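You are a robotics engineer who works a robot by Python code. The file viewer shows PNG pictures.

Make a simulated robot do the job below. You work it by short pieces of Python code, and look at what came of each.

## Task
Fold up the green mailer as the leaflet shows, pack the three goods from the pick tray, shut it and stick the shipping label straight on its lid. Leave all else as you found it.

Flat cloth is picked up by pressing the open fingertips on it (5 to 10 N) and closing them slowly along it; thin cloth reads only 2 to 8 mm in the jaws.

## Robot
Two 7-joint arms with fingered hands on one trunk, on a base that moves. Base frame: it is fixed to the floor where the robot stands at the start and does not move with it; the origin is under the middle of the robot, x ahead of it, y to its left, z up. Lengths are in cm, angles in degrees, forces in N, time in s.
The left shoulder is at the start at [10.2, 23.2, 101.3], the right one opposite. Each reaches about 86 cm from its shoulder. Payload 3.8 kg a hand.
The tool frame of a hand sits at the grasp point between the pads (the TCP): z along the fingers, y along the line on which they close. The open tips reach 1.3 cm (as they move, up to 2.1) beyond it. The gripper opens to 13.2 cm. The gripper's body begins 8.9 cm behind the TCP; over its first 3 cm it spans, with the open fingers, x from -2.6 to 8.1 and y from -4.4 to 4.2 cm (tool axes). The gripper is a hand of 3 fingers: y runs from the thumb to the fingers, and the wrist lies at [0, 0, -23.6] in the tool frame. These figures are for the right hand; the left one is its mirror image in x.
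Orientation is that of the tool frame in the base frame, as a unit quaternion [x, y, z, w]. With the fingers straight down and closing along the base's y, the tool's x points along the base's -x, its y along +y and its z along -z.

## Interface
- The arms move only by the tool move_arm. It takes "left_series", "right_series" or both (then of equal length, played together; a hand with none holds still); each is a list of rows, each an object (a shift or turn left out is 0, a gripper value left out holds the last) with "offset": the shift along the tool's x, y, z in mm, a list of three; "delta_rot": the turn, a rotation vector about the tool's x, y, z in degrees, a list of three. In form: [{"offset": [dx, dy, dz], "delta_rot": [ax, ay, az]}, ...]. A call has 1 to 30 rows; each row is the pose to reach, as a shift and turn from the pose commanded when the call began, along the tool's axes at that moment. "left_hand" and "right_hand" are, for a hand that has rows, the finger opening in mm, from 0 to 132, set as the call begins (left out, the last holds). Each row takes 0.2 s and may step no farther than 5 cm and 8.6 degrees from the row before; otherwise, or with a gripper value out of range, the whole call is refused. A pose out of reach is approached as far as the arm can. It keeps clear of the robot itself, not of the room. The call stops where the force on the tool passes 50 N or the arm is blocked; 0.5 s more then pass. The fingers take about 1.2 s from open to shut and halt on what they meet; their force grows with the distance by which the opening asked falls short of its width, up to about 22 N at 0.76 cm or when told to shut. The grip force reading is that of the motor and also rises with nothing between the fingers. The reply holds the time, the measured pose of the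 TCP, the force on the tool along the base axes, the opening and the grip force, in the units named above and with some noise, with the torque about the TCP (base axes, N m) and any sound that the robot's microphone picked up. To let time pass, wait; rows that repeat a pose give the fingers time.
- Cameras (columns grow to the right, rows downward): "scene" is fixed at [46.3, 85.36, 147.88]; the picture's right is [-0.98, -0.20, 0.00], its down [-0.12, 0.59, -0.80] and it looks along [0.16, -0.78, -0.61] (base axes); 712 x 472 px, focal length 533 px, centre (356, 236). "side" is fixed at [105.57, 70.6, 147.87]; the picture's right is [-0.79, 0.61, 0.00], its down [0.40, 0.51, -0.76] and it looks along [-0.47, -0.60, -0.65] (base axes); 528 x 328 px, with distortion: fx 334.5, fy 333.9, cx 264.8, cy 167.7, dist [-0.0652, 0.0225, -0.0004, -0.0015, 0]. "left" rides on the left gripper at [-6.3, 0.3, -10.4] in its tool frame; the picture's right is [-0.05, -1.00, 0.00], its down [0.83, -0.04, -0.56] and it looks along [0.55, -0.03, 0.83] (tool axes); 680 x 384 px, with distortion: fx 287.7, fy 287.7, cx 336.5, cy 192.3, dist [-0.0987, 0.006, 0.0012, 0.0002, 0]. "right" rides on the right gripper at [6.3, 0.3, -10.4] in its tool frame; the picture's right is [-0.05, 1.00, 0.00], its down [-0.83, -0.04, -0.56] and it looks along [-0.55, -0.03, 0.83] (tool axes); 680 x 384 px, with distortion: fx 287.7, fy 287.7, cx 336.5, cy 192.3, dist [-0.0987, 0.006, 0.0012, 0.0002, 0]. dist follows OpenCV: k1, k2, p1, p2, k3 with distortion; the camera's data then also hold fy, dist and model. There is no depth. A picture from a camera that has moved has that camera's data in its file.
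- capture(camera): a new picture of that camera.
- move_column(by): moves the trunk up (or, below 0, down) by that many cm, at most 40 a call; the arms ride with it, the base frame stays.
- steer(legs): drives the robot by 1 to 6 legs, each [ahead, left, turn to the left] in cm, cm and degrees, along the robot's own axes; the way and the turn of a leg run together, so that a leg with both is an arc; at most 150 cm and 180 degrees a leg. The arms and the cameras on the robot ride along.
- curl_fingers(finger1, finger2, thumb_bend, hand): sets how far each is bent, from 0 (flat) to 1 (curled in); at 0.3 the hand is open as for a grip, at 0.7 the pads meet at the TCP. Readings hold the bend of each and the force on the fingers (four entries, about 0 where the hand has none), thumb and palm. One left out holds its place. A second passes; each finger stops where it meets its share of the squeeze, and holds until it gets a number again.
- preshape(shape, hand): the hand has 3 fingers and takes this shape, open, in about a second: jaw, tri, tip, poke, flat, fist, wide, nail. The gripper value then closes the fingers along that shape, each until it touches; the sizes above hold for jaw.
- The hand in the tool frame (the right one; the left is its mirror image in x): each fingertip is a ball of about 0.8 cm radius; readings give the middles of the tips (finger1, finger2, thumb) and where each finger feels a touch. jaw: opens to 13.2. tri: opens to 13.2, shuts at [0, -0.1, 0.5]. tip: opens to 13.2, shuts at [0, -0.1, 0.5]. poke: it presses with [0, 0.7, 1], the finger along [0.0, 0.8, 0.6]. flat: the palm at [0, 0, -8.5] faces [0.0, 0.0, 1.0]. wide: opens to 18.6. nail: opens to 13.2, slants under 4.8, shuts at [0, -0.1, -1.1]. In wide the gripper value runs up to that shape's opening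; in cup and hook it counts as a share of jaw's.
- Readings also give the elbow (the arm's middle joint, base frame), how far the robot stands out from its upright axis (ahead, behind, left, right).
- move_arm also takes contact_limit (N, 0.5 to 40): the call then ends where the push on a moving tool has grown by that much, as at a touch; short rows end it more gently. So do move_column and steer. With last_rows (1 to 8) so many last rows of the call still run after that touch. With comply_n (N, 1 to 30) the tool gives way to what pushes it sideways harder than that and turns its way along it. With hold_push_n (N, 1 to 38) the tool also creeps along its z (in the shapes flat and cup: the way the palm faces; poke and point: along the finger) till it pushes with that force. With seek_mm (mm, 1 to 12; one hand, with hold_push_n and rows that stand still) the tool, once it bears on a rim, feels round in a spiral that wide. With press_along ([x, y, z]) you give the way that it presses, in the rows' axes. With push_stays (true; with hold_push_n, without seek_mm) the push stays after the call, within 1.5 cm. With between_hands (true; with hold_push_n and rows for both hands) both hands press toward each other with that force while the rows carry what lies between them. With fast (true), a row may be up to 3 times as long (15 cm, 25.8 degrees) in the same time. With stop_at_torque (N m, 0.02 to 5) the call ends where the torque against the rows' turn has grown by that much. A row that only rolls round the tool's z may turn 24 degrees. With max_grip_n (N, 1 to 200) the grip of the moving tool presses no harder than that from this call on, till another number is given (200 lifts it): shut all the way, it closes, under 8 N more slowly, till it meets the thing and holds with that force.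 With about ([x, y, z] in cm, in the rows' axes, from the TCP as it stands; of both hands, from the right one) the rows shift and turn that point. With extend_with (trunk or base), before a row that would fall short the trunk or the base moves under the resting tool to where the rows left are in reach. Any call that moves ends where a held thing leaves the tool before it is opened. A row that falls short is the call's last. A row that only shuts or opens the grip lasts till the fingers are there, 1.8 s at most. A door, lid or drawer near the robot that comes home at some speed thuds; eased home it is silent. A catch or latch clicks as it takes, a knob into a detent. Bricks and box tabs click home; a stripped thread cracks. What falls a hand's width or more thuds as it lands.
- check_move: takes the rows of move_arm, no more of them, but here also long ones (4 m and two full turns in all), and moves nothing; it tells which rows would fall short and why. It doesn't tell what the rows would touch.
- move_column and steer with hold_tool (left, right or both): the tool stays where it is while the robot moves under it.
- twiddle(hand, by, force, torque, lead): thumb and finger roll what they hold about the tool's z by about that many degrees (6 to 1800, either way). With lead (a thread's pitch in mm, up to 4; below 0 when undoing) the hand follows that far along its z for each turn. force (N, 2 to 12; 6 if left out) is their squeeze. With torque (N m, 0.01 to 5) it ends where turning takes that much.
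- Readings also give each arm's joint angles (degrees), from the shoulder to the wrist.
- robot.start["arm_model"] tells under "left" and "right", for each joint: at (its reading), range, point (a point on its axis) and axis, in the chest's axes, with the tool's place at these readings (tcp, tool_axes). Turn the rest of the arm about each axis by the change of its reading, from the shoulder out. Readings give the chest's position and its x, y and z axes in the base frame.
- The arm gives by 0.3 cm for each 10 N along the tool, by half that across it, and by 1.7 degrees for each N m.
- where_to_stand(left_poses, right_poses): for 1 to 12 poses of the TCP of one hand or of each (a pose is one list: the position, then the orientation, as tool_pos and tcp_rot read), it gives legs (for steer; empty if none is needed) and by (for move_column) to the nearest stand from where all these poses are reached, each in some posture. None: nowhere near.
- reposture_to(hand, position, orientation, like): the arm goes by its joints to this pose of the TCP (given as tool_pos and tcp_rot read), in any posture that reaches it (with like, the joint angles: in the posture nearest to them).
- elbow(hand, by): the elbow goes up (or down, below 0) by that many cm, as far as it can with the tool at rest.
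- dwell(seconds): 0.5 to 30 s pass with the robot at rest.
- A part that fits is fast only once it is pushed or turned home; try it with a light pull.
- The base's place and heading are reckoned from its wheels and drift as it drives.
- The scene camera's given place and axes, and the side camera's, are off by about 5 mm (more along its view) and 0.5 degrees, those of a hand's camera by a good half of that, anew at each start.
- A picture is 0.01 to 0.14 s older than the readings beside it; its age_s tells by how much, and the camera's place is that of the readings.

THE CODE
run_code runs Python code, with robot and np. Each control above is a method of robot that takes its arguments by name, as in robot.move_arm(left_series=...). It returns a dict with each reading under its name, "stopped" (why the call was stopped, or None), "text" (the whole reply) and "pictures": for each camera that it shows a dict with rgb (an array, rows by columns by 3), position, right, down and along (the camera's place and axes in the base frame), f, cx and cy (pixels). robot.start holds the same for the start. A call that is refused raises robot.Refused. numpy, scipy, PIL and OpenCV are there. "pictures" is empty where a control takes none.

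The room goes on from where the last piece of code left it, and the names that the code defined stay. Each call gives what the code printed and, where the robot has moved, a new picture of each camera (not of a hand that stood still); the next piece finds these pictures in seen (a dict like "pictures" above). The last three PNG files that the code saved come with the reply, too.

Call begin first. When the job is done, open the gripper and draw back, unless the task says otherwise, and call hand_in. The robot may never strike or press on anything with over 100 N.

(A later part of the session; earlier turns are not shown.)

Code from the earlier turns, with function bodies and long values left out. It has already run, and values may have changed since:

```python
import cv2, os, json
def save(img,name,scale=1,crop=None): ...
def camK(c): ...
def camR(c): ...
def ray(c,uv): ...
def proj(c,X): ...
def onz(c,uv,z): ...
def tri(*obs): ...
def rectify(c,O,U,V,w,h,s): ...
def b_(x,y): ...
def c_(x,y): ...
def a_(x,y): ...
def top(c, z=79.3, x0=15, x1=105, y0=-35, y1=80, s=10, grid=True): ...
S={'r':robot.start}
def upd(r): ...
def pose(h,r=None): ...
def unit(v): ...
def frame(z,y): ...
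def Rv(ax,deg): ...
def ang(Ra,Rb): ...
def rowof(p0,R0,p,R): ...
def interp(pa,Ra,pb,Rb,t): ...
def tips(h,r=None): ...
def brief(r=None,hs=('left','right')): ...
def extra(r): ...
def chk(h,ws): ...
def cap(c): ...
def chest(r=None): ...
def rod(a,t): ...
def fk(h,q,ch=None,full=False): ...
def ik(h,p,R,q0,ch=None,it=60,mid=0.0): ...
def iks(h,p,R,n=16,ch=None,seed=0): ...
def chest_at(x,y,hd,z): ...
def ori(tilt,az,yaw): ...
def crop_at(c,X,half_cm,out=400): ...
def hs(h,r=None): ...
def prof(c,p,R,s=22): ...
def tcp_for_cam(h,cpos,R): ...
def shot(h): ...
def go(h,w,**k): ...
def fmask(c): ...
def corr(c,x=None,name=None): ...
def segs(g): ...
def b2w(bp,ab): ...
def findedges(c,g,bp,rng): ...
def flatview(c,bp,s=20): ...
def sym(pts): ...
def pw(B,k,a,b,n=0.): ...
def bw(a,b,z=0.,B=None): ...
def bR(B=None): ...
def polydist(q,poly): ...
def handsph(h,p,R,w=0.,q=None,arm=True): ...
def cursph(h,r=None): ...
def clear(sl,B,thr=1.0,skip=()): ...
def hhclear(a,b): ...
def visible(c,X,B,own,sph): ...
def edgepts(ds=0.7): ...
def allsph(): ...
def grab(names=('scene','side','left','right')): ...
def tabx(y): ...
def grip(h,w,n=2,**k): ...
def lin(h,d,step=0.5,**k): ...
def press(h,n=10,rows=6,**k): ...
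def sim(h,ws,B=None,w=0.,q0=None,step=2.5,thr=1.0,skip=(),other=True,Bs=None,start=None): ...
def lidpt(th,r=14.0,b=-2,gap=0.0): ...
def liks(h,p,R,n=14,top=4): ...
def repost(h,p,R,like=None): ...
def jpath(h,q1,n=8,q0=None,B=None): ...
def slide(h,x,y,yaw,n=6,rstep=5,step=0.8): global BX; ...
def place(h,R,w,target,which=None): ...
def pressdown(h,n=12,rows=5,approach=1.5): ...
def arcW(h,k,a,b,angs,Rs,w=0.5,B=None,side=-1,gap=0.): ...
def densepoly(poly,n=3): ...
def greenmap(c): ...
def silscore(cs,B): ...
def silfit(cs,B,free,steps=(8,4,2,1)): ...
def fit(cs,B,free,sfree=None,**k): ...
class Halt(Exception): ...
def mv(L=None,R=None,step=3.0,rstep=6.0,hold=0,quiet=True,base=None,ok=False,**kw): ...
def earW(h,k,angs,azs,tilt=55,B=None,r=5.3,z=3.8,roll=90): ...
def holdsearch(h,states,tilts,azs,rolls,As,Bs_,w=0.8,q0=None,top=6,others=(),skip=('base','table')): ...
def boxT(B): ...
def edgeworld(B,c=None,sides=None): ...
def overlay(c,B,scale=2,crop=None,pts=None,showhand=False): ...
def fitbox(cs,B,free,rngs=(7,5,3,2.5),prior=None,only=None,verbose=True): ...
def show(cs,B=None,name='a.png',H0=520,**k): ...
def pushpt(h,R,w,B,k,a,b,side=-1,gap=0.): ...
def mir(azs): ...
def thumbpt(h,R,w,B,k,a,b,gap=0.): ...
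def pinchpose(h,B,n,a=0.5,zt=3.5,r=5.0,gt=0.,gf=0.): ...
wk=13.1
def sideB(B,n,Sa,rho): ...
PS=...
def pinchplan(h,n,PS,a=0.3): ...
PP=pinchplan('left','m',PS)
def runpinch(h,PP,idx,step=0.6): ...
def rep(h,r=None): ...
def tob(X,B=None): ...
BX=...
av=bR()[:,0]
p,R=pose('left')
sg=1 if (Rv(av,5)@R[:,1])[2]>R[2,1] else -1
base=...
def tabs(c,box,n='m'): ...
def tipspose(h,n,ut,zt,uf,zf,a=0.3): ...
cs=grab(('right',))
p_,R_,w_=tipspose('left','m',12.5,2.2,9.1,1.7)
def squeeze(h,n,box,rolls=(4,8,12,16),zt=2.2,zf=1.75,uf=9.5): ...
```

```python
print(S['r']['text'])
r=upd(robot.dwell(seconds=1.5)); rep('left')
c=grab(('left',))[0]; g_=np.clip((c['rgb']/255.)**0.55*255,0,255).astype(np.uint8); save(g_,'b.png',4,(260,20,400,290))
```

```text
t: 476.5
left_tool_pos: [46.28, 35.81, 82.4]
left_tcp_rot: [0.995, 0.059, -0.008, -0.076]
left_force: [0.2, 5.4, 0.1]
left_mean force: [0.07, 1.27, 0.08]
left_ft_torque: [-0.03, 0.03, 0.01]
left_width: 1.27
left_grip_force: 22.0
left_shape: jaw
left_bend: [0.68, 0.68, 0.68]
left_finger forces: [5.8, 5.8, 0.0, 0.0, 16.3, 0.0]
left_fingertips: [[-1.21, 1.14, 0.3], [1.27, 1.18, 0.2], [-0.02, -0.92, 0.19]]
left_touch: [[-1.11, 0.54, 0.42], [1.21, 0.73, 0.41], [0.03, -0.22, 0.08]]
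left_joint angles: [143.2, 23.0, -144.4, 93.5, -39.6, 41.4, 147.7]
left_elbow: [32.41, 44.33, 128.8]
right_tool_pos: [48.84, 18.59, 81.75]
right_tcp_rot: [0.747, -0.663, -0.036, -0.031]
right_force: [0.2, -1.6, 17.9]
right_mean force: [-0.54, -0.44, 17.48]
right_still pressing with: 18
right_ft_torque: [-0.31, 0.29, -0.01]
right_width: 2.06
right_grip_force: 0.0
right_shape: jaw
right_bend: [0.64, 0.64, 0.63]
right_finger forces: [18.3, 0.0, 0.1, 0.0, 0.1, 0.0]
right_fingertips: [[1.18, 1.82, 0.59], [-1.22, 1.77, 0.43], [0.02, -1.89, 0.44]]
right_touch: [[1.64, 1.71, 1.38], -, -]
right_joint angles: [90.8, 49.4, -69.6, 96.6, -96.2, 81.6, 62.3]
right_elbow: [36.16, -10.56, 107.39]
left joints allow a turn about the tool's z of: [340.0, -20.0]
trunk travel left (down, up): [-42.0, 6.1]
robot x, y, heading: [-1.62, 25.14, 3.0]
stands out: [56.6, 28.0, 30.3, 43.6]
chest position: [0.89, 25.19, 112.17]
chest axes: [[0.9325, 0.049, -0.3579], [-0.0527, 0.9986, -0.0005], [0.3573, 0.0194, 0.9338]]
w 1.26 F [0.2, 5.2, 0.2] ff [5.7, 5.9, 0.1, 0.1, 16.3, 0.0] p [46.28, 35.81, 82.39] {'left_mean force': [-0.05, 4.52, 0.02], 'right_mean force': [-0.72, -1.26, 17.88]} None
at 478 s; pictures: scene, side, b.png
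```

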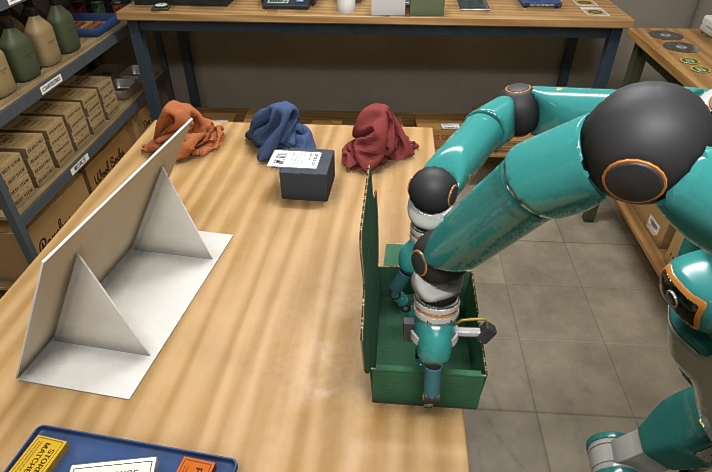

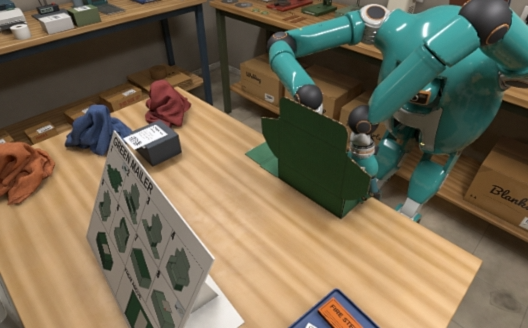

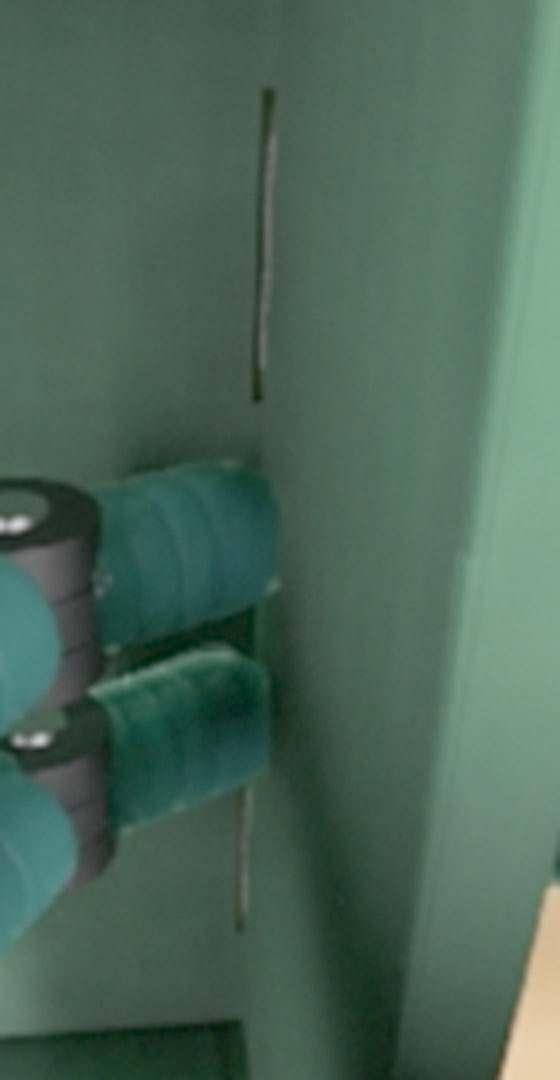

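```python
p_,R_,w_=tipspose('left','m',12.45,2.2,9.5,1.75); base={'left':(p_,R_)}
for dz in (0.15,0.3,0.45,0.6):
    r=mv(L=(p_-[0,0,dz],R_),hold=1,base=base,ok=True); base={'left':S['cmd']['left']} if not r['stopped'] else None
    rep('left')
    if r['left_force'][2]>16 or any('sound' in k for k in r): break
c=grab(('left','right')); g_=np.clip((c[0]['rgb']/255.)**0.55*255,0,255).astype(np.uint8); save(g_,'b.png',3,(260,20,400,290))
save(np.clip((c[1]['rgb']/255.)**0.6*255,0,255).astype(np.uint8),'a.png',4,(250,290,450,360))
```

```text
w 1.27 F [-1.2, 4.3, -0.3] ff [6.7, 6.0, 0.1, 0.0, 16.9, 0.0] p [46.29, 35.8, 82.37] {} None
w 1.28 F [-0.6, 5.9, 4.0] ff [7.0, 6.1, 0.0, 0.0, 18.4, 0.1] p [46.34, 35.91, 82.25] {} None
w 1.3 F [-1.2, 6.7, 6.1] ff [7.2, 6.4, 0.0, 0.1, 19.1, 0.1] p [46.35, 35.9, 82.23] {} None
w 1.3 F [-0.8, 6.2, 8.5] ff [7.5, 6.6, 0.1, 0.0, 19.9, 0.1] p [46.35, 35.89, 82.2] {} None
at 480 s; pictures: scene, side, b.png, a.png
```

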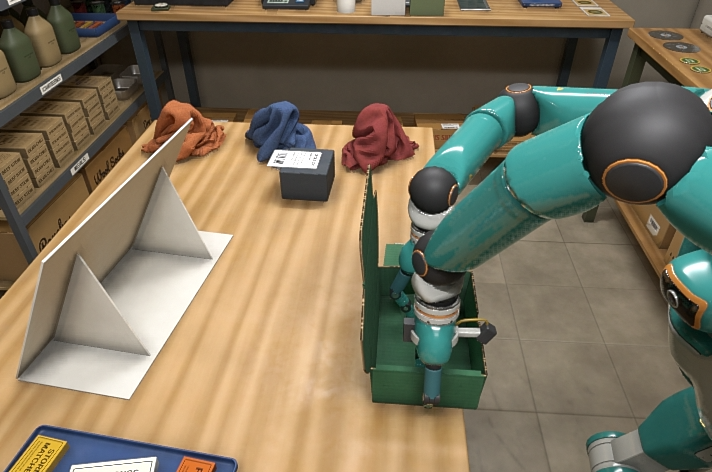

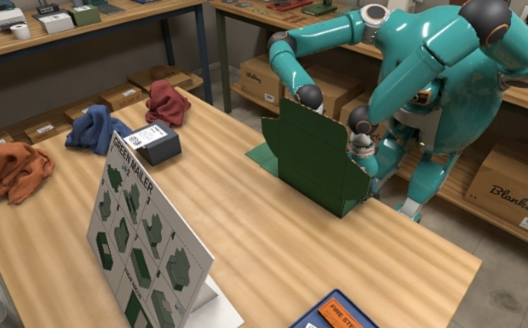

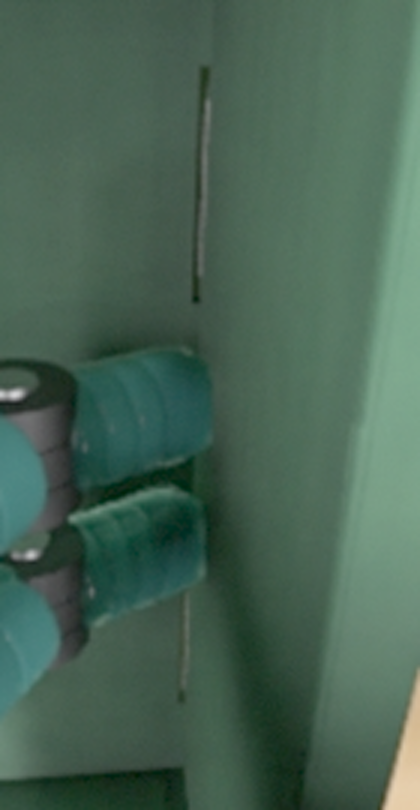

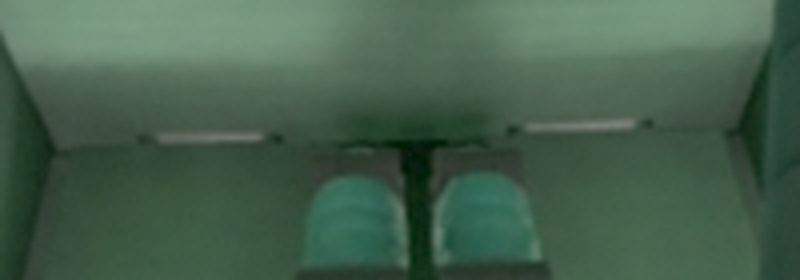

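```python
_upd0=upd
SOUNDS=[]
def upd(r):
    S['r']=r
    for ln in r['text'].split('\n'):
        if any(s in ln.lower() for s in ('click','sound','thud','crack','heard','microphone')): print('  SOUND:',ln); SOUNDS.append((r['t'],ln))
    return r
def cap(c):
    r=robot.capture(camera=c)
    for ln in r['text'].split('\n'):
        if any(s in ln.lower() for s in ('click','sound','thud','crack','heard','microphone')): print('  SOUND(cap):',ln); SOUNDS.append((r.get('t'),ln))
    return r['pictures'][c]
def gam(im,g=0.6): return np.clip((im/255.)**g*255,0,255).astype(np.uint8)
mv(L=(p_-[0,0,0.1],R_),base=base); grip('left',32); rep('left')
c=grab(('left','right')); save(gam(c[0]['rgb'],0.55),'b.png',3,(240,20,420,310)); save(gam(c[1]['rgb']),'a.png',4,(250,290,450,360))
```

```text
SOUND: heard: click, click
w 3.27 F [-0.4, 0.0, 0.6] ff [0.0, 0.0, 0.0, 0.1, 0.1, 0.1] p [46.27, 35.85, 82.31] {'left_mean force': [-0.3, -0.08, -0.2], 'right_mean force': [-0.32, 0.15, 18.31], 'heard': 'click, click'} None
at 483 s; pictures: scene, left, side, b.png, a.png
```

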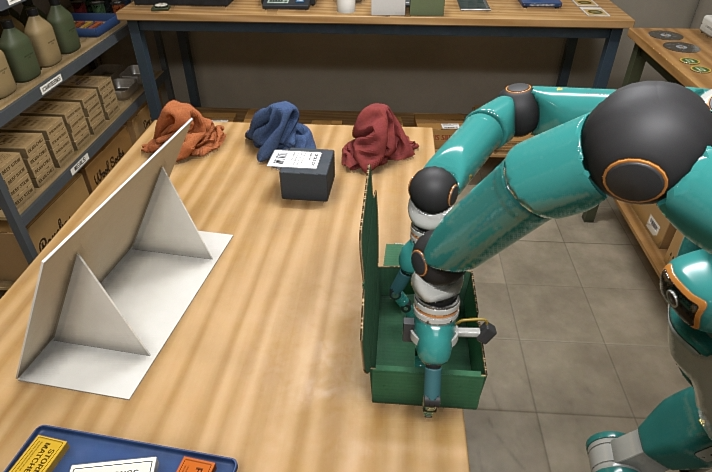

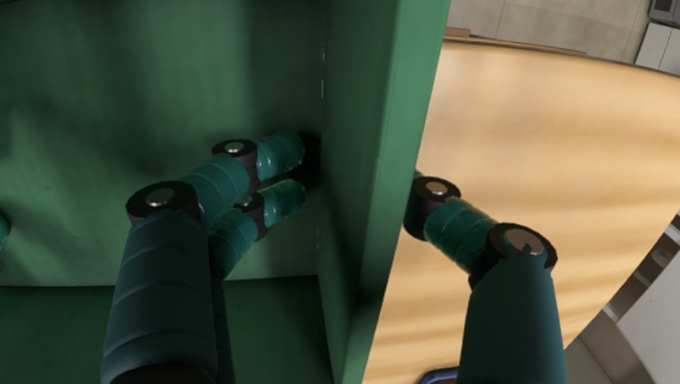

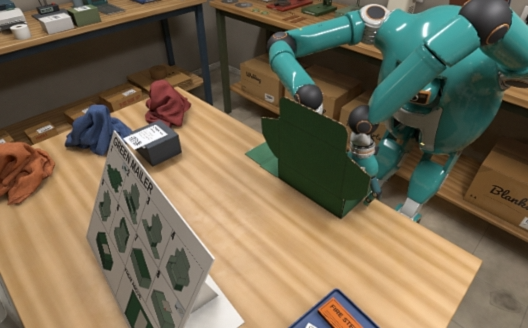

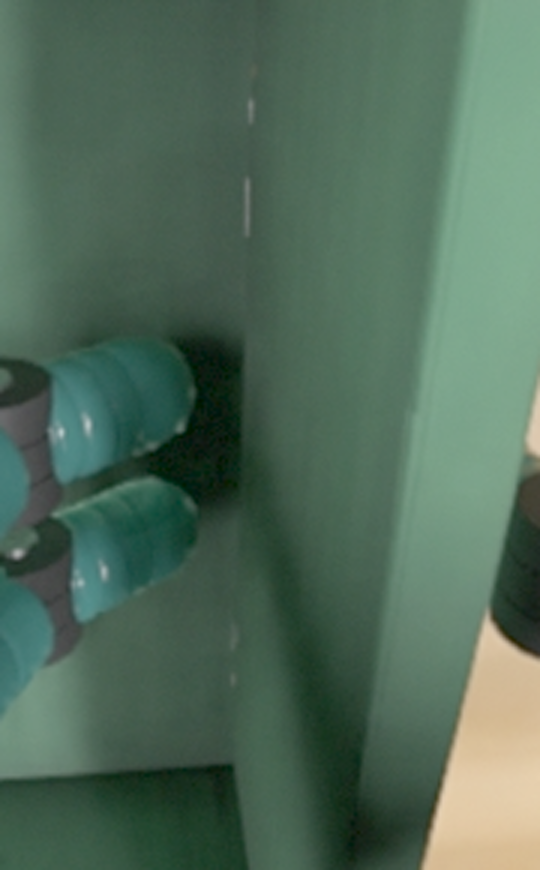

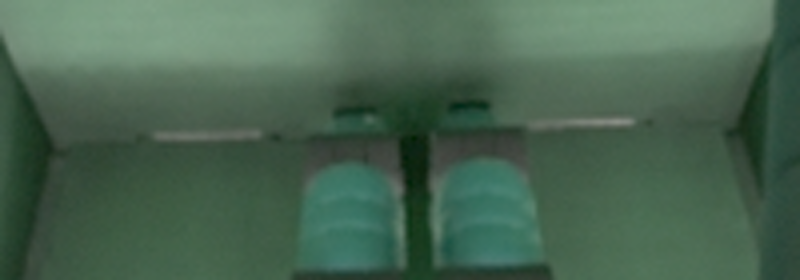

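```python
BX=sideB(BX,'m',90,179); p,R=pose('left')
Rh=ori(6,-83,187); ph=place('left',Rh,2.0,bw(0.3,-5.8,0.14))
WL=[(p+[0,0.8,9.5],ori(0,0,277)),(ph+[-1,3,11.5],Rh),(ph+[0,0,8],Rh),(ph+[0,0,1.3],Rh)]
sim('left',WL,w=3.0,thr=1.2); t=chk('left',WL); assert t.startswith('every'),t
go('left',WL[0],step=1.2); go('left',WL[1:3],left_hand=20)
cs=grab(); BX=fitbox(cs,BX,['x','y','yaw','F','B','EBp','EFp','Sm'],rngs=(5,3,2.5))
ph=place('left',Rh,2.0,bw(0.3,-5.8,0.14)); go('left',(ph+[0,0,1.3],Rh),step=1.5,hold=2); pressdown('left',18)
Rk=ori(88,90,90); WK=[];BK=[]
seq=[(0,0,6.55,2.0),(0,0,6.55,0),(8,6,6.55,0),(20,15,6.4,0),(35,20,5,0),(50,22,3,0),(70,24,2,0),(88,26,1.5,0),(90,38,1.5,0),(90,50,1.5,0),(90,62,1.5,0),(90,72,1.5,0)]
for Sa,rho,a,gp in seq:
    Bt=sideB(BX,'p',Sa,rho); WK.append((thumbpt('right',Rk,wk,Bt,'Ip',a,24.3,gp),Rk)); BK.append(Bt)
p,R=pose('right')
pre=[(p+[0,0,11],R),(np.array([46,6,98.]),ori(30,97,140)),(np.array([43,-2,96.]),ori(65,92,95)),(WK[0][0]+[-3,-8,9],Rk)]
pre2=[(WK[0][0]+[-3,-6,0],Rk),(WK[0][0]+[-1.2,0,0],Rk),WK[0]]
q=sim('right',pre,w=2.0,thr=1.5); q=sim('right',pre2,w=wk,q0=q,start=pre[-1],thr=1.5); q=sim('right',WK,Bs=BK,w=wk,q0=q,start=pre2[-1],thr=0.9); print(chk('right',pre+pre2+WK))
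print(tob([tabx(0),0,80]),tob([tabx(50),50,80]))
```

```text
0 [46.3 36.6 91.8] err 0.0 margin 5 [ 146   44 -130  101  -51   52  151] {'EFm': ('thtip', 1.1), 'Im': ('f2tip', 0.5), 'Rm': ('f2tip', 0.7)} 
1 [46.5 33.7 93.2] err 0.0 margin 22 [119  53 -90 101 -75  73  74] {} 
2 [47.5 30.7 89.7] err 0.0 margin 42 [116  47 -90  96 -78  71  76] {} 
3 [47.5 30.7 83. ] err 0.0 margin 45 [110  44 -92  95 -85  67  77] {} 
{'x': 48.0, 'y': 24.8, 'yaw': 186.6, 'F': 87.9, 'B': 86.3, 'EBp': 88.2, 'EFp': 84.6, 'Sm': 88.9} [('scene', 495, 0.42), ('side', 361, 0.44), ('left', 311, 0.49), ('right', 125, 0.34)]
left pressing: tips z [81.29 81.45 81.44] F [-2.45, 2.12, 15.81] ff [15.8, 0.0, 0.0, 0.0, 4.1, 0.0] None
0 [48.8 18.6 92.7] err 0.0 margin 30 [106  54 -73  98 -82  85  63] {} 
1 [46.  6. 98.] err 0.0 margin 32 [ 96  87 -69 106 -55  71  80] {} 
2 [43. -2. 96.] err 0.0 margin 40 [ 71 100 -71  96  -9  68  71] {} 
3 [41.3 -8.3 93.6] err 0.0 margin 25 [ 56  93 -73  78  13  89  52] {} 
0 [41.3 -6.3 84.6] err 0.0 margin 26 [ 51  80 -72  69   9  88  47] {} 
1 [43.1 -0.3 84.6] err 0.0 margin 30 [ 53  78 -70  76   7  78  49] {'Ip': ('thmid', 1.5)} 
2 [44.3 -0.3 84.6] err 0.0 margin 35 [ 54  76 -70  73   7  79  50] {'Ip': ('thmid', 1.3), 'table': ('thtip', 0.6)} 
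0 [44.3 -0.3 84.6] err 0.0 margin 35 [ 54  76 -69  73   6  79  51] {'table': ('thtip', 0.6)} 
1 [44.3 -0.3 86.6] err 0.0 margin 36 [ 54  79 -68  77   7  78  52] {'Ip': ('thmid', -0.8), 'table': ('thtip', 0.6)} 
2 [44.3 -0.3 88.9] err 0.0 margin 37 [ 55  82 -67  80   7  77  54] {'Ip': ('thmid', -0.1)} 
3 [44.3  0.5 92.3] err 0.0 margin 39 [ 56  86 -65  85   8  75  57] {'Ip': ('thtip', -0.0)} 
4 [45.5  2.5 95.6] err 0.0 margin 42 [ 59  87 -63  89   8  71  61] {'Ip': ('thtip', -0.0)} 
5 [47.2  5.3 98.1] err 0.0 margin 46 [ 63  85 -62  91   7  67  66] {'Ip': ('thtip', -0.0)} 
6 [ 47.7   9.6 100.1] err 0.0 margin 48 [ 67  84 -62  95   6  59  70] {'Ip': ('thtip', 0.0)} 
7 [ 47.7  13.8 100.5] err 0.0 margin 44 [ 69  81 -62  99   5  52  71] {'Ip': ('thtip', 0.0)} 
8 [ 47.6  15.2 100.1] err 0.0 margin 43 [ 69  79 -62 100   4  50  71] {'Ip': ('thtip', 0.0)} 
9 [47.5 16.1 99.6] err 0.0 margin 43 [ 69  78 -62 101   4  49  71] {'Ip': ('thtip', 0.1)} 
10 [47.4 16.9 98.8] err 0.0 margin 43 [ 69  77 -62 101   4  47  70] {'Ip': ('thtip', 0.1)} 
11 [47.3 17.4 98.1] err 0.0 margin 43 [ 69  76 -63 101   3  47  70] {'Ip': ('thtip', 0.1)} 
every row is in reach
right fingertips at the last pose, as now bent (base frame): [[46.2, 17.7, 98.9], [48.6, 17.8, 99.0], [47.4, 17.6, 95.3]]
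[ 5.12 24.35 -0.13] [  5.46 -26.03  -0.13]
at 494 s; pictures: scene, left, side
```

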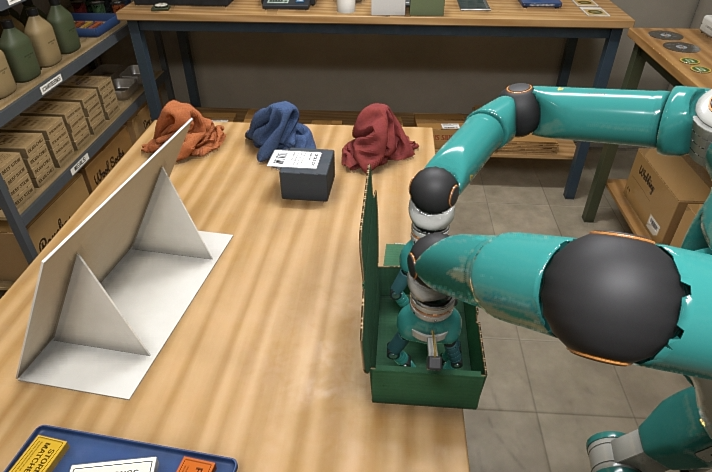

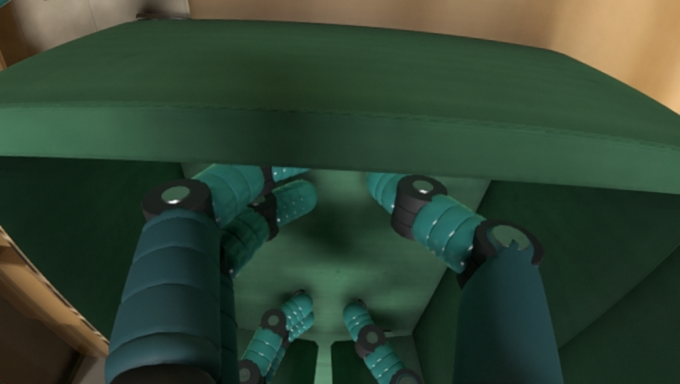

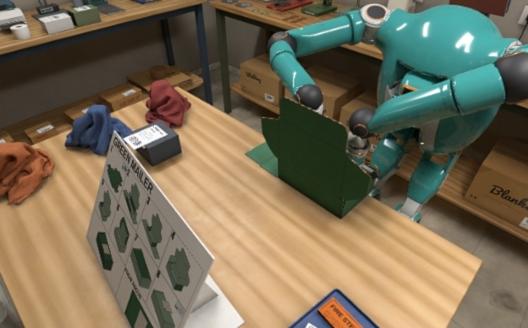

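```python
go('right',pre[0],step=1.5); go('right',pre[1:])
go('right',pre2,right_hand=131,step=1.5,hold=2); print(tob(tips('right')[2]))
go('right',WK[1:4],step=0.7,hold=1); rep('right')
assert S['r']['right_finger forces'][4]>0.3
go('right',WK[4:8],step=0.8,hold=1); rep('right')
go('right',WK[8:],step=0.7,hold=1); rep('right')
upd(robot.dwell(seconds=5))
go('right',[WK[9],WK[7],WK[6],(WK[6][0]+[0,-5,0],Rk)],step=1.0,hold=2)
cs=grab(); B2=fit(cs,sideB(BX,'p',67,44),['x','y','yaw','Sp','Ip','F','B'],['Sp','Ip']); show([cs[2],cs[3]],B2)
```

```text
[ 6.59 24.36 -3.06]
w 12.99 F [0.2, -0.7, -1.4] ff [0.0, 0.0, 0.0, 0.1, 1.1, 0.0] p [44.3, 0.46, 92.23] {} None
w 13.04 F [-0.1, -2.6, 0.8] ff [0.0, 0.0, 0.1, 0.1, 2.0, 0.1] p [47.73, 13.63, 100.51] {} None
w 13.03 F [0.4, -1.5, 2.0] ff [0.0, 0.1, 0.0, 0.0, 2.0, 0.0] p [47.2, 17.3, 98.09] {} None
 sil {'Sp': 65.0, 'Ip': 18.2}
{'x': 48.0, 'y': 24.7, 'yaw': 186.8, 'Sp': 66.2, 'Ip': 14.4, 'F': 87.9, 'B': 86.1} [('scene', 510, 0.42), ('side', 293, 0.45), ('left', 153, 0.44), ('right', 315, 0.7)]
at 525 s; pictures: scene, right, side, a.png
```

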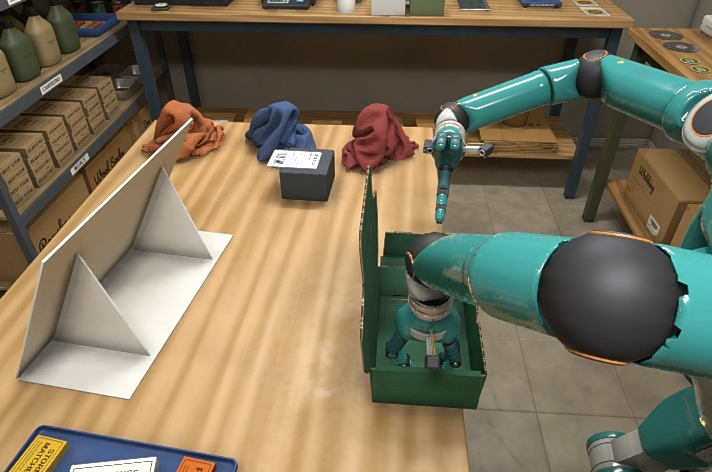

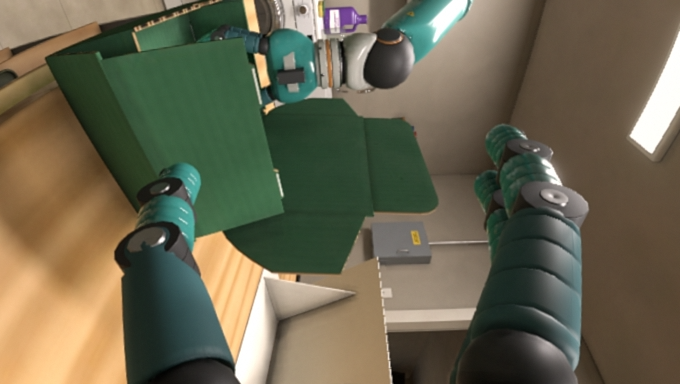

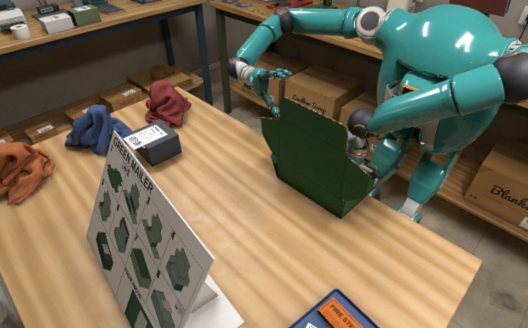

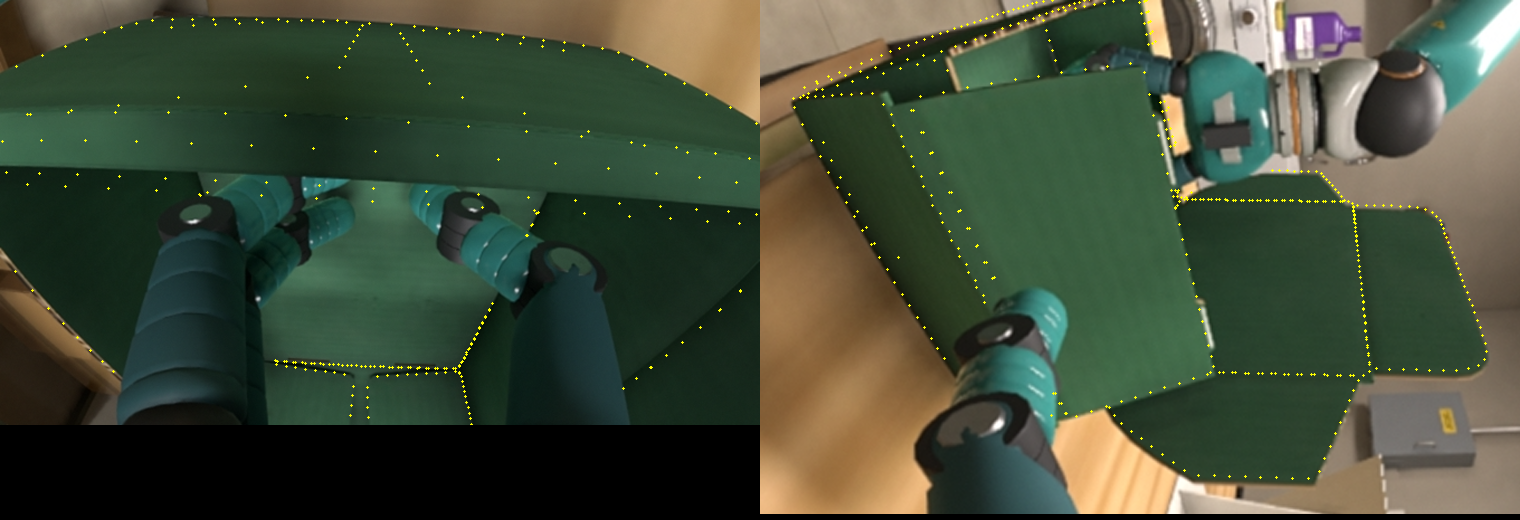

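```python
BX=B2; PP=pinchplan('right','p',PS); q=None; st=None
p_,R_,w_,_=PP[1]; out=bR()[:,1]
pre=[(p_+out*5+[0,0,3],R_),(p_+out*3+[0,0,0.4],R_)]
sim('right',pre,w=w_,thr=1.0); t=chk('right',pre+[a[:2] for a in PP[1:]]); assert t.startswith('every'),t
go('right',pre[0],right_hand=w_*10,step=1.5); S['wright']=w_*10
go('right',pre[1],step=1.0)
runpinch('right',PP,range(1,12))
c=grab(('left','right')); save(gam(c[0]['rgb']),'a.png',3,(200,260,480,384)); print(tabs(c[0],(250,290,420,345)))
```

```text
0 [49.9  6.6 91.1] err 0.0 margin 39 [ 63  71 -57  74 -11  75  72] {} 
1 [49.6  8.5 88.5] err 0.0 margin 41 [ 62  67 -58  74 -12  73  71] {} 
1 w 7.61 F [0.4, -0.3, -0.3] ff [0.0, 0.0, 0.0, 0.0, 0.6, 0.0] {}
2 w 7.53 F [0.4, -0.2, 0.3] ff [0.3, 0.3, 0.0, 0.0, 0.1, 0.0] {}
3 w 7.53 F [0.0, -1.0, 0.9] ff [0.2, 0.8, 0.1, 0.0, 0.1, 0.0] {}
4 w 6.47 F [-0.7, -1.3, 1.1] ff [0.7, 1.2, 0.1, 0.0, 1.9, 0.1] {}
5 w 6.44 F [0.7, -1.4, 2.2] ff [0.9, 0.9, 0.0, 0.0, 0.4, 0.0] {}
6 w 5.53 F [3.1, -2.4, 1.1] ff [1.1, 1.0, 0.0, 0.1, 4.1, 0.0] {}
7 w 5.08 F [0.9, -2.8, 3.6] ff [0.9, 0.9, 0.1, 0.0, 4.1, 0.0] {}
8 w 4.59 F [0.6, -2.6, 4.6] ff [1.4, 1.4, 0.0, 0.1, 5.0, 0.0] {}
9 w 3.99 F [1.2, -0.6, 3.4] ff [1.5, 1.4, 0.0, 0.1, 3.2, 0.1] {}
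10 w 3.01 F [0.9, -1.9, 1.9] ff [1.7, 1.5, 0.0, 0.0, 5.9, 0.0] {}
11 w 2.48 F [-1.8, -4.3, 0.7] ff [2.8, 2.3, 0.1, 0.0, 8.5, 0.1] {}
[array([4.04, 8.67, 0.2 ]), array([-4.29,  8.66,  0.2 ])]
at 542 s; pictures: scene, right, side, a.png
```

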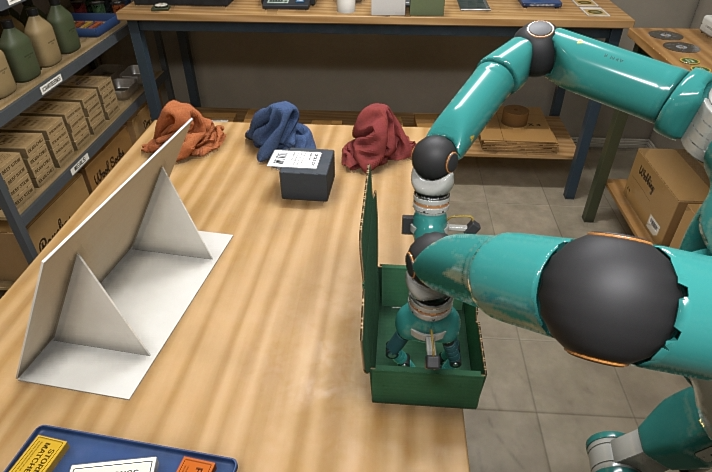

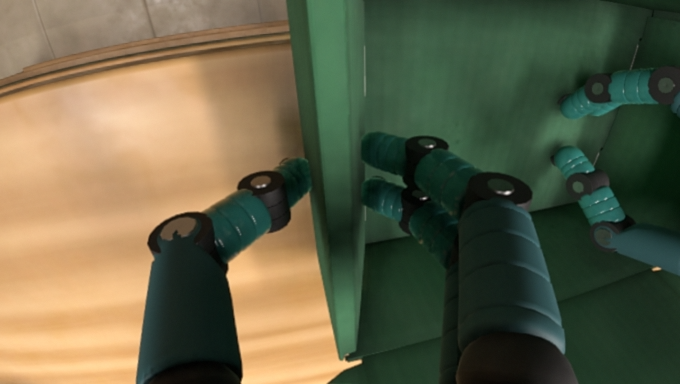

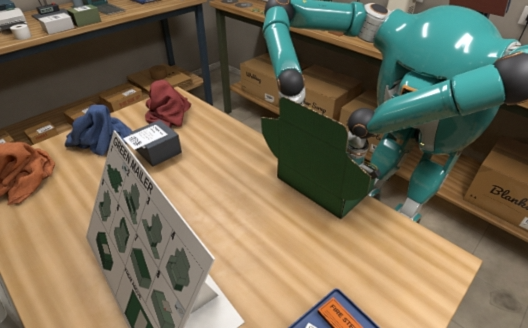

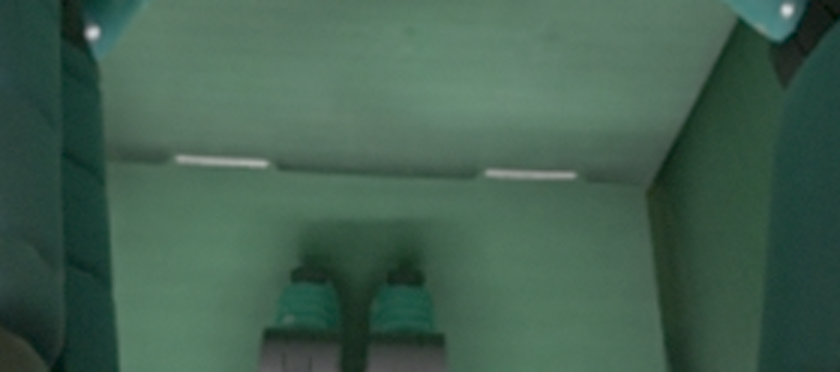

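```python
TBOX=(250,290,420,345)
p_,R_,w_,_=PP[12]; p_=p_+[0,0,0.3]
go('right',(p_,R_),step=0.3,ok=True,right_hand=17); rep('right')
grip('right',9,n=2); rep('right'); print(tabs(grab(('left',))[0],TBOX))
av=bR()[:,0]; sg=1 if (Rv(av,5)@R_[:,1])[2]>R_[2,1] else -1; base={'right':(p_,R_)}
for d in (4,8,12,16):
    r=mv(R=(p_,Rv(av,sg*d)@R_),rstep=2,hold=1,base=base,ok=True); base={'right':S['cmd']['right']} if not r['stopped'] else None
    rep('right'); print(tabs(grab(('left',))[0],TBOX))
```

```text
w 2.26 F [-0.8, -1.6, 0.1] ff [7.4, 7.0, 0.0, 0.0, 14.8, 0.1] p [49.07, 14.13, 83.96] {} None
w 2.14 F [-0.5, -1.0, 0.2] ff [8.9, 7.8, 0.0, 0.0, 17.4, 0.0] p [49.07, 14.12, 83.96] {'left_mean force': [-0.86, 1.41, 17.83], 'right_mean force': [-0.3, -1.01, 0.07]} None
[array([3.93, 8.88, 0.2 ]), array([-4.35,  8.84,  0.2 ])]
w 2.09 F [-0.4, -1.5, 0.0] ff [8.6, 7.2, 0.0, 0.0, 18.5, 0.1] p [49.02, 13.86, 84.01] {} None
[array([3.87, 8.9 , 0.2 ]), array([-4.38,  8.87,  0.2 ])]
w 2.08 F [-0.6, -4.8, -0.3] ff [8.3, 7.4, 0.1, 0.0, 20.8, 0.0] p [49.07, 13.81, 84.01] {} None
[array([3.89, 8.99, 0.2 ]), array([-4.29,  8.92,  0.2 ])]
w 2.08 F [0.8, -4.2, -0.4] ff [8.1, 7.5, 0.0, 0.0, 21.9, 0.0] p [49.07, 13.68, 84.06] {} None
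[array([3.91, 9.01, 0.2 ]), array([-4.39,  8.97,  0.2 ])]
w 1.91 F [0.4, -6.3, 0.7] ff [8.0, 7.5, 0.0, 0.1, 23.0, 0.0] p [49.09, 13.73, 84.06] {} None
[array([3.91, 9.39, 0.2 ]), array([-4.42,  9.34,  0.2 ])]
at 547 s; pictures: scene, right, side
```

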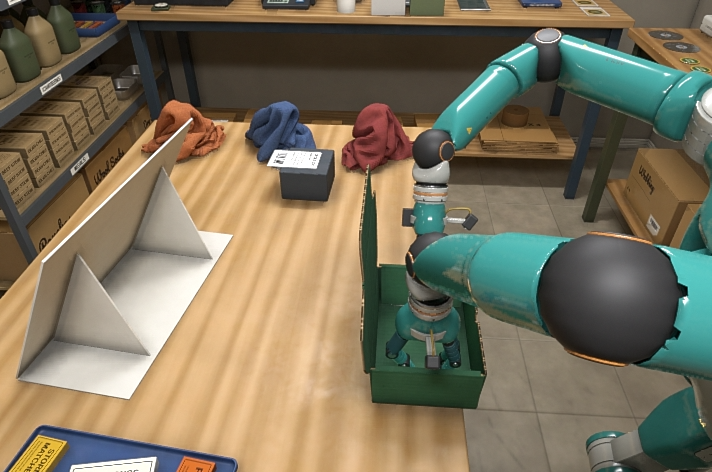

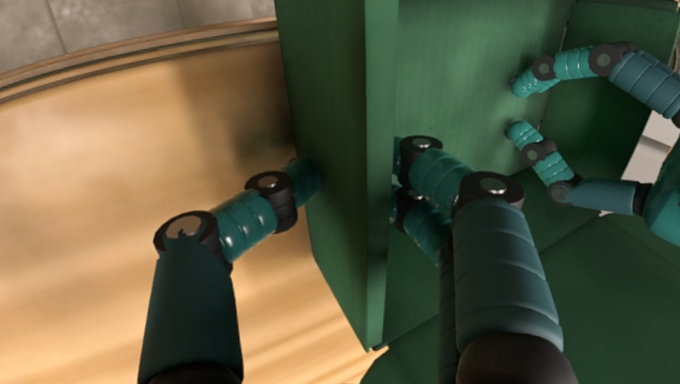

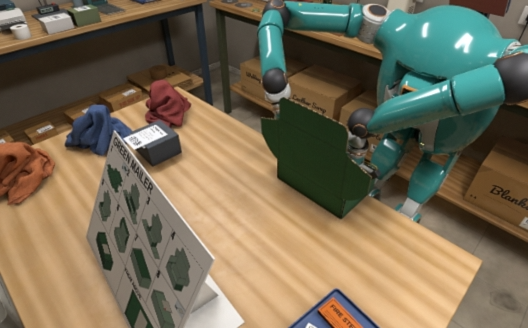

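```python
pc,Rc=S['cmd']['right']; base={'right':(pc,Rc)}
for d in (0.25,0.5,0.75):
    r=mv(R=(pc+out*d,Rc),hold=2,base=base,ok=True); base={'right':S['cmd']['right']} if not r['stopped'] else None
    rep('right'); print(tabs(grab(('left',))[0],TBOX))
    if r['right_force'][1]>3: break
```

```text
w 1.91 F [-1.0, -2.7, 0.1] ff [8.6, 8.1, 0.1, 0.0, 20.6, 0.1] p [49.1, 13.69, 84.05] {'left_mean force': [-1.08, 1.42, 18.11], 'right_mean force': [-0.25, -3.66, 0.16]} None
[array([3.91, 9.46, 0.2 ]), array([-4.36,  9.42,  0.2 ])]
w 1.85 F [0.1, 1.8, -0.6] ff [9.0, 8.8, 0.1, 0.0, 16.7, 0.0] p [49.08, 13.47, 83.89] {'left_mean force': [-0.59, 1.11, 17.78], 'right_mean force': [0.6, 0.86, 0.03]} None
[array([4. , 9.7, 0.2]), array([-4.24,  9.66,  0.2 ])]
w 1.85 F [-0.8, 4.3, 0.2] ff [9.3, 9.0, 0.0, 0.0, 14.3, 0.1] p [48.94, 13.45, 84.0] {'left_mean force': [-0.78, 0.12, 17.91], 'right_mean force': [-0.19, 4.44, 0.21]} None
[array([3.94, 9.56, 0.2 ]), array([-4.1 ,  9.58,  0.2 ])]
at 550 s; pictures: scene, side
```

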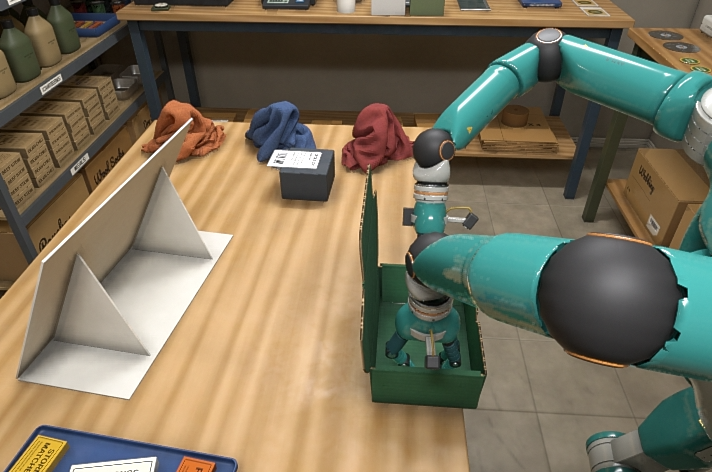

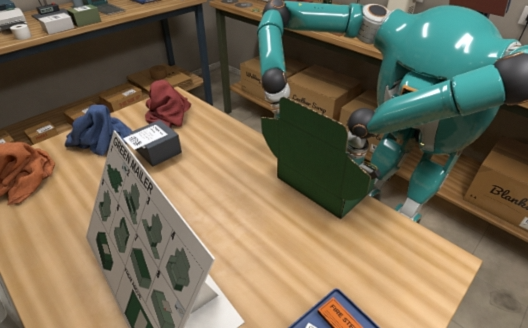

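```python
mv(R=(pc+out*0.45,Rc),base=base,ok=True); grip('right',36); rep('right'); print(tabs(grab(('left',))[0],TBOX))
p_,R_,w_=tipspose('right','p',12.5,2.2,9.2,1.75); t=chk('right',(p_,R_)); assert t.startswith('every'),t
go('right',(p_,R_),step=0.6,rstep=3,hold=2,ok=True); rep('right')
grip('right',4,n=4); rep('right'); c=grab(('left',))[0]; print(tabs(c,TBOX)); save(gam(c['rgb']),'a.png',4,(240,290,440,360))
```

```text
w 3.68 F [0.1, 0.4, 1.0] ff [0.0, 0.0, 0.0, 0.0, 0.0, 0.0] p [49.11, 13.58, 84.13] {'left_mean force': [-0.55, 1.03, 17.78], 'right_mean force': [-0.2, -0.12, -1.14]} None
[array([3.88, 9.68, 0.2 ]), array([-4.15,  9.65,  0.2 ])]
w 3.68 F [-0.2, 0.2, -0.5] ff [0.0, 0.0, 0.1, 0.1, 0.0, 0.0] p [48.95, 13.94, 82.56] {'left_mean force': [-1.05, 0.81, 18.21], 'right_mean force': [0.05, 0.03, -0.23]} None
w 1.25 F [-0.1, -4.3, 0.2] ff [6.5, 6.2, 0.1, 0.0, 17.5, 0.0] p [48.89, 13.63, 82.48] {'left_mean force': [-0.84, 1.18, 18.16], 'right_mean force': [0.35, -1.31, 0.01]} None
[array([ 4.81, 10.97,  0.2 ]), array([ 4.06, 11.01,  0.2 ]), array([ 3.24, 11.03,  0.2 ]), array([-4.29, 10.98,  0.2 ])]
at 559 s; pictures: scene, right, side, a.png
```

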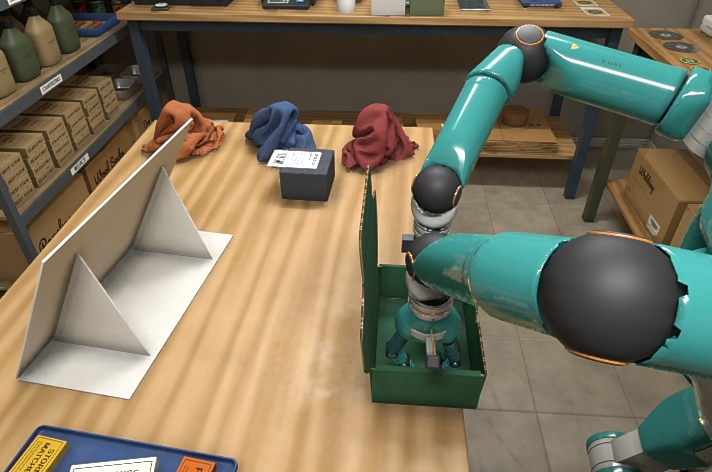

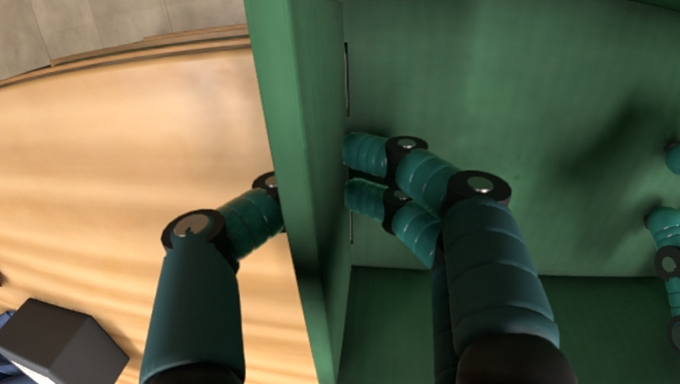

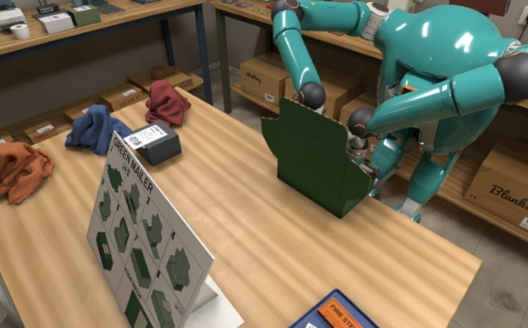

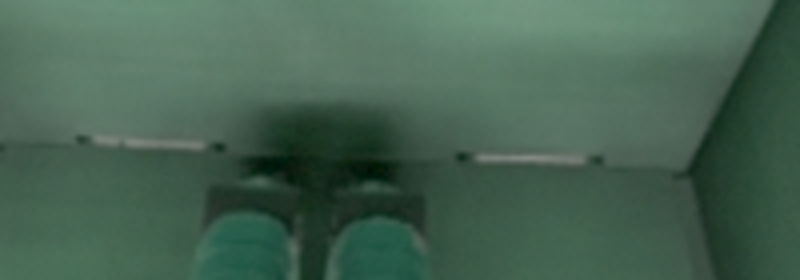

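```python
base={'right':(p_,R_)}
for dz in (0.25,0.5,0.1):
    r=mv(R=(p_-[0,0,dz],R_),hold=1,base=base,ok=True); base={'right':S['cmd']['right']} if not r['stopped'] else None; rep('right')
grip('right',32); rep('right'); upd(robot.dwell(seconds=1))
c=grab(('left',))[0]; print(tabs(c,TBOX)); save(gam(c['rgb']),'a.png',4,(240,290,440,360))
```

```text
w 1.23 F [-0.4, -6.6, 4.4] ff [6.8, 6.5, 0.0, 0.0, 19.0, 0.0] p [48.9, 13.65, 82.44] {} None
w 1.23 F [-1.0, -6.9, 9.2] ff [6.9, 6.8, 0.0, 0.0, 20.2, 0.0] p [48.94, 13.62, 82.4] {} None
w 1.19 F [-0.6, -6.4, 2.5] ff [6.2, 6.8, 0.0, 0.0, 19.0, 0.0] p [48.94, 13.61, 82.45] {} None
  SOUND: heard: click, click, click, click
w 3.22 F [0.1, -0.1, -0.9] ff [0.1, 0.0, 0.0, 0.0, 0.1, 0.0] p [49.1, 13.57, 82.39] {'left_mean force': [-0.3, 0.99, 17.93], 'right_mean force': [-0.46, -0.24, 0.27], 'heard': 'click, click, click, click'} None
[array([ 4.42, 10.84,  0.2 ]), array([ 3.25, 10.87,  0.2 ]), array([-4.29, 10.82,  0.2 ])]
at 564 s; pictures: scene, right, side, a.png
```

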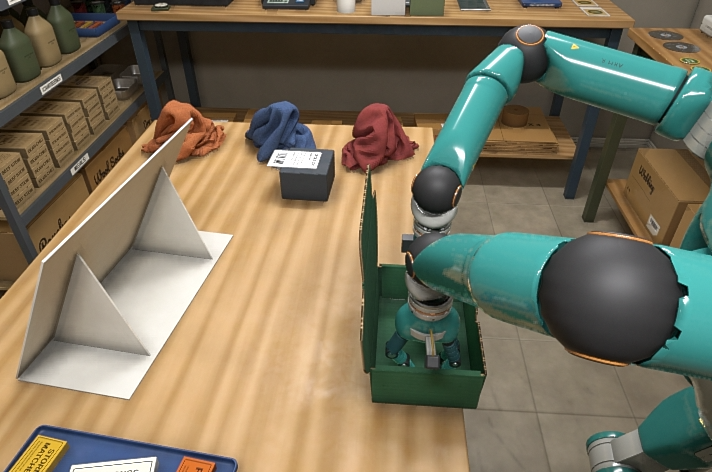

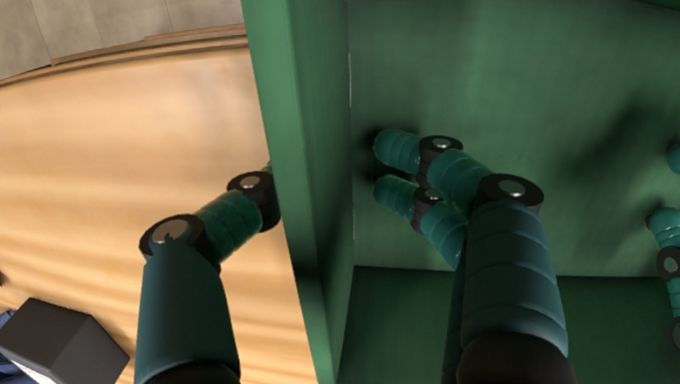

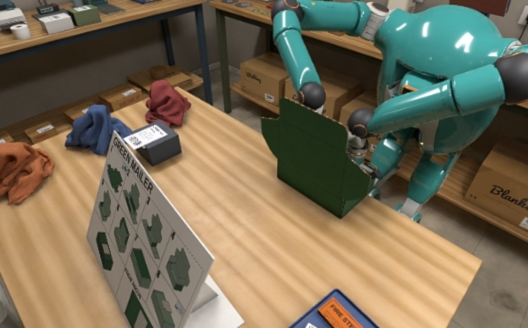

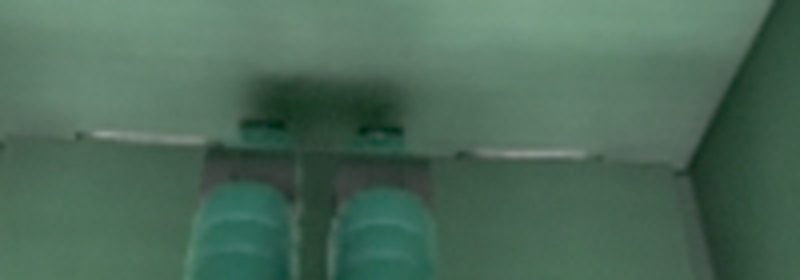

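```python
BX=sideB(BX,'p',90,179); p,R=pose('right')
go('right',(p+[0,-0.3,10],ori(0,0,97)),step=1.2)
# camera inside, looking at the right wall: camera azimuth = yaw+90 must point to the left
Rv1=ori(-8,97,7); pv=bw(0,7.5,4.0)
W=[(bw(0,8,12.5),Rv1),(pv,Rv1)]
sim('right',W,w=8.0,thr=1.5); print(chk('right',W))
Rv2=ori(0,0,187); W2=[(bw(0,5,13),Rv2),(bw(0,-7,13),Rv2),(bw(0,-7,3.5),Rv2)]
```

```text
0 [48.9 16.8 92.6] err 36.6 margin 0 [ 169   12 -147  104   11   42  172] {} ('cam', 'wrist', 2.4)
1 [48.9 17.3 84.1] err 36.4 margin 0 [ 160    7 -147  103   17   33  172] {'Rp': ('f2tip', 0.9), 'Ip': ('f2tip', 0.8), 'B': ('f1mid', 1.3), 'L': ('f1prox', 1.4), 'F': ('thprox', 1.2)} ('fore', 'fore', 1.5)
right hand would fall short: row 1, 2 (row 1: joint 3, 7 at its end (1 is at the shoulder); short by 1.6 cm and 46.0 degrees; another posture of the arm reaches the last pose; with extend_with the robot looks for a place from which the rows are in reach)
right fingertips at the last pose, as now bent (base frame): [[51.1, 18.7, 83.4], [51.3, 16.3, 83.7], [46.4, 16.9, 83.7]]
at 566 s; pictures: scene, right, side
```

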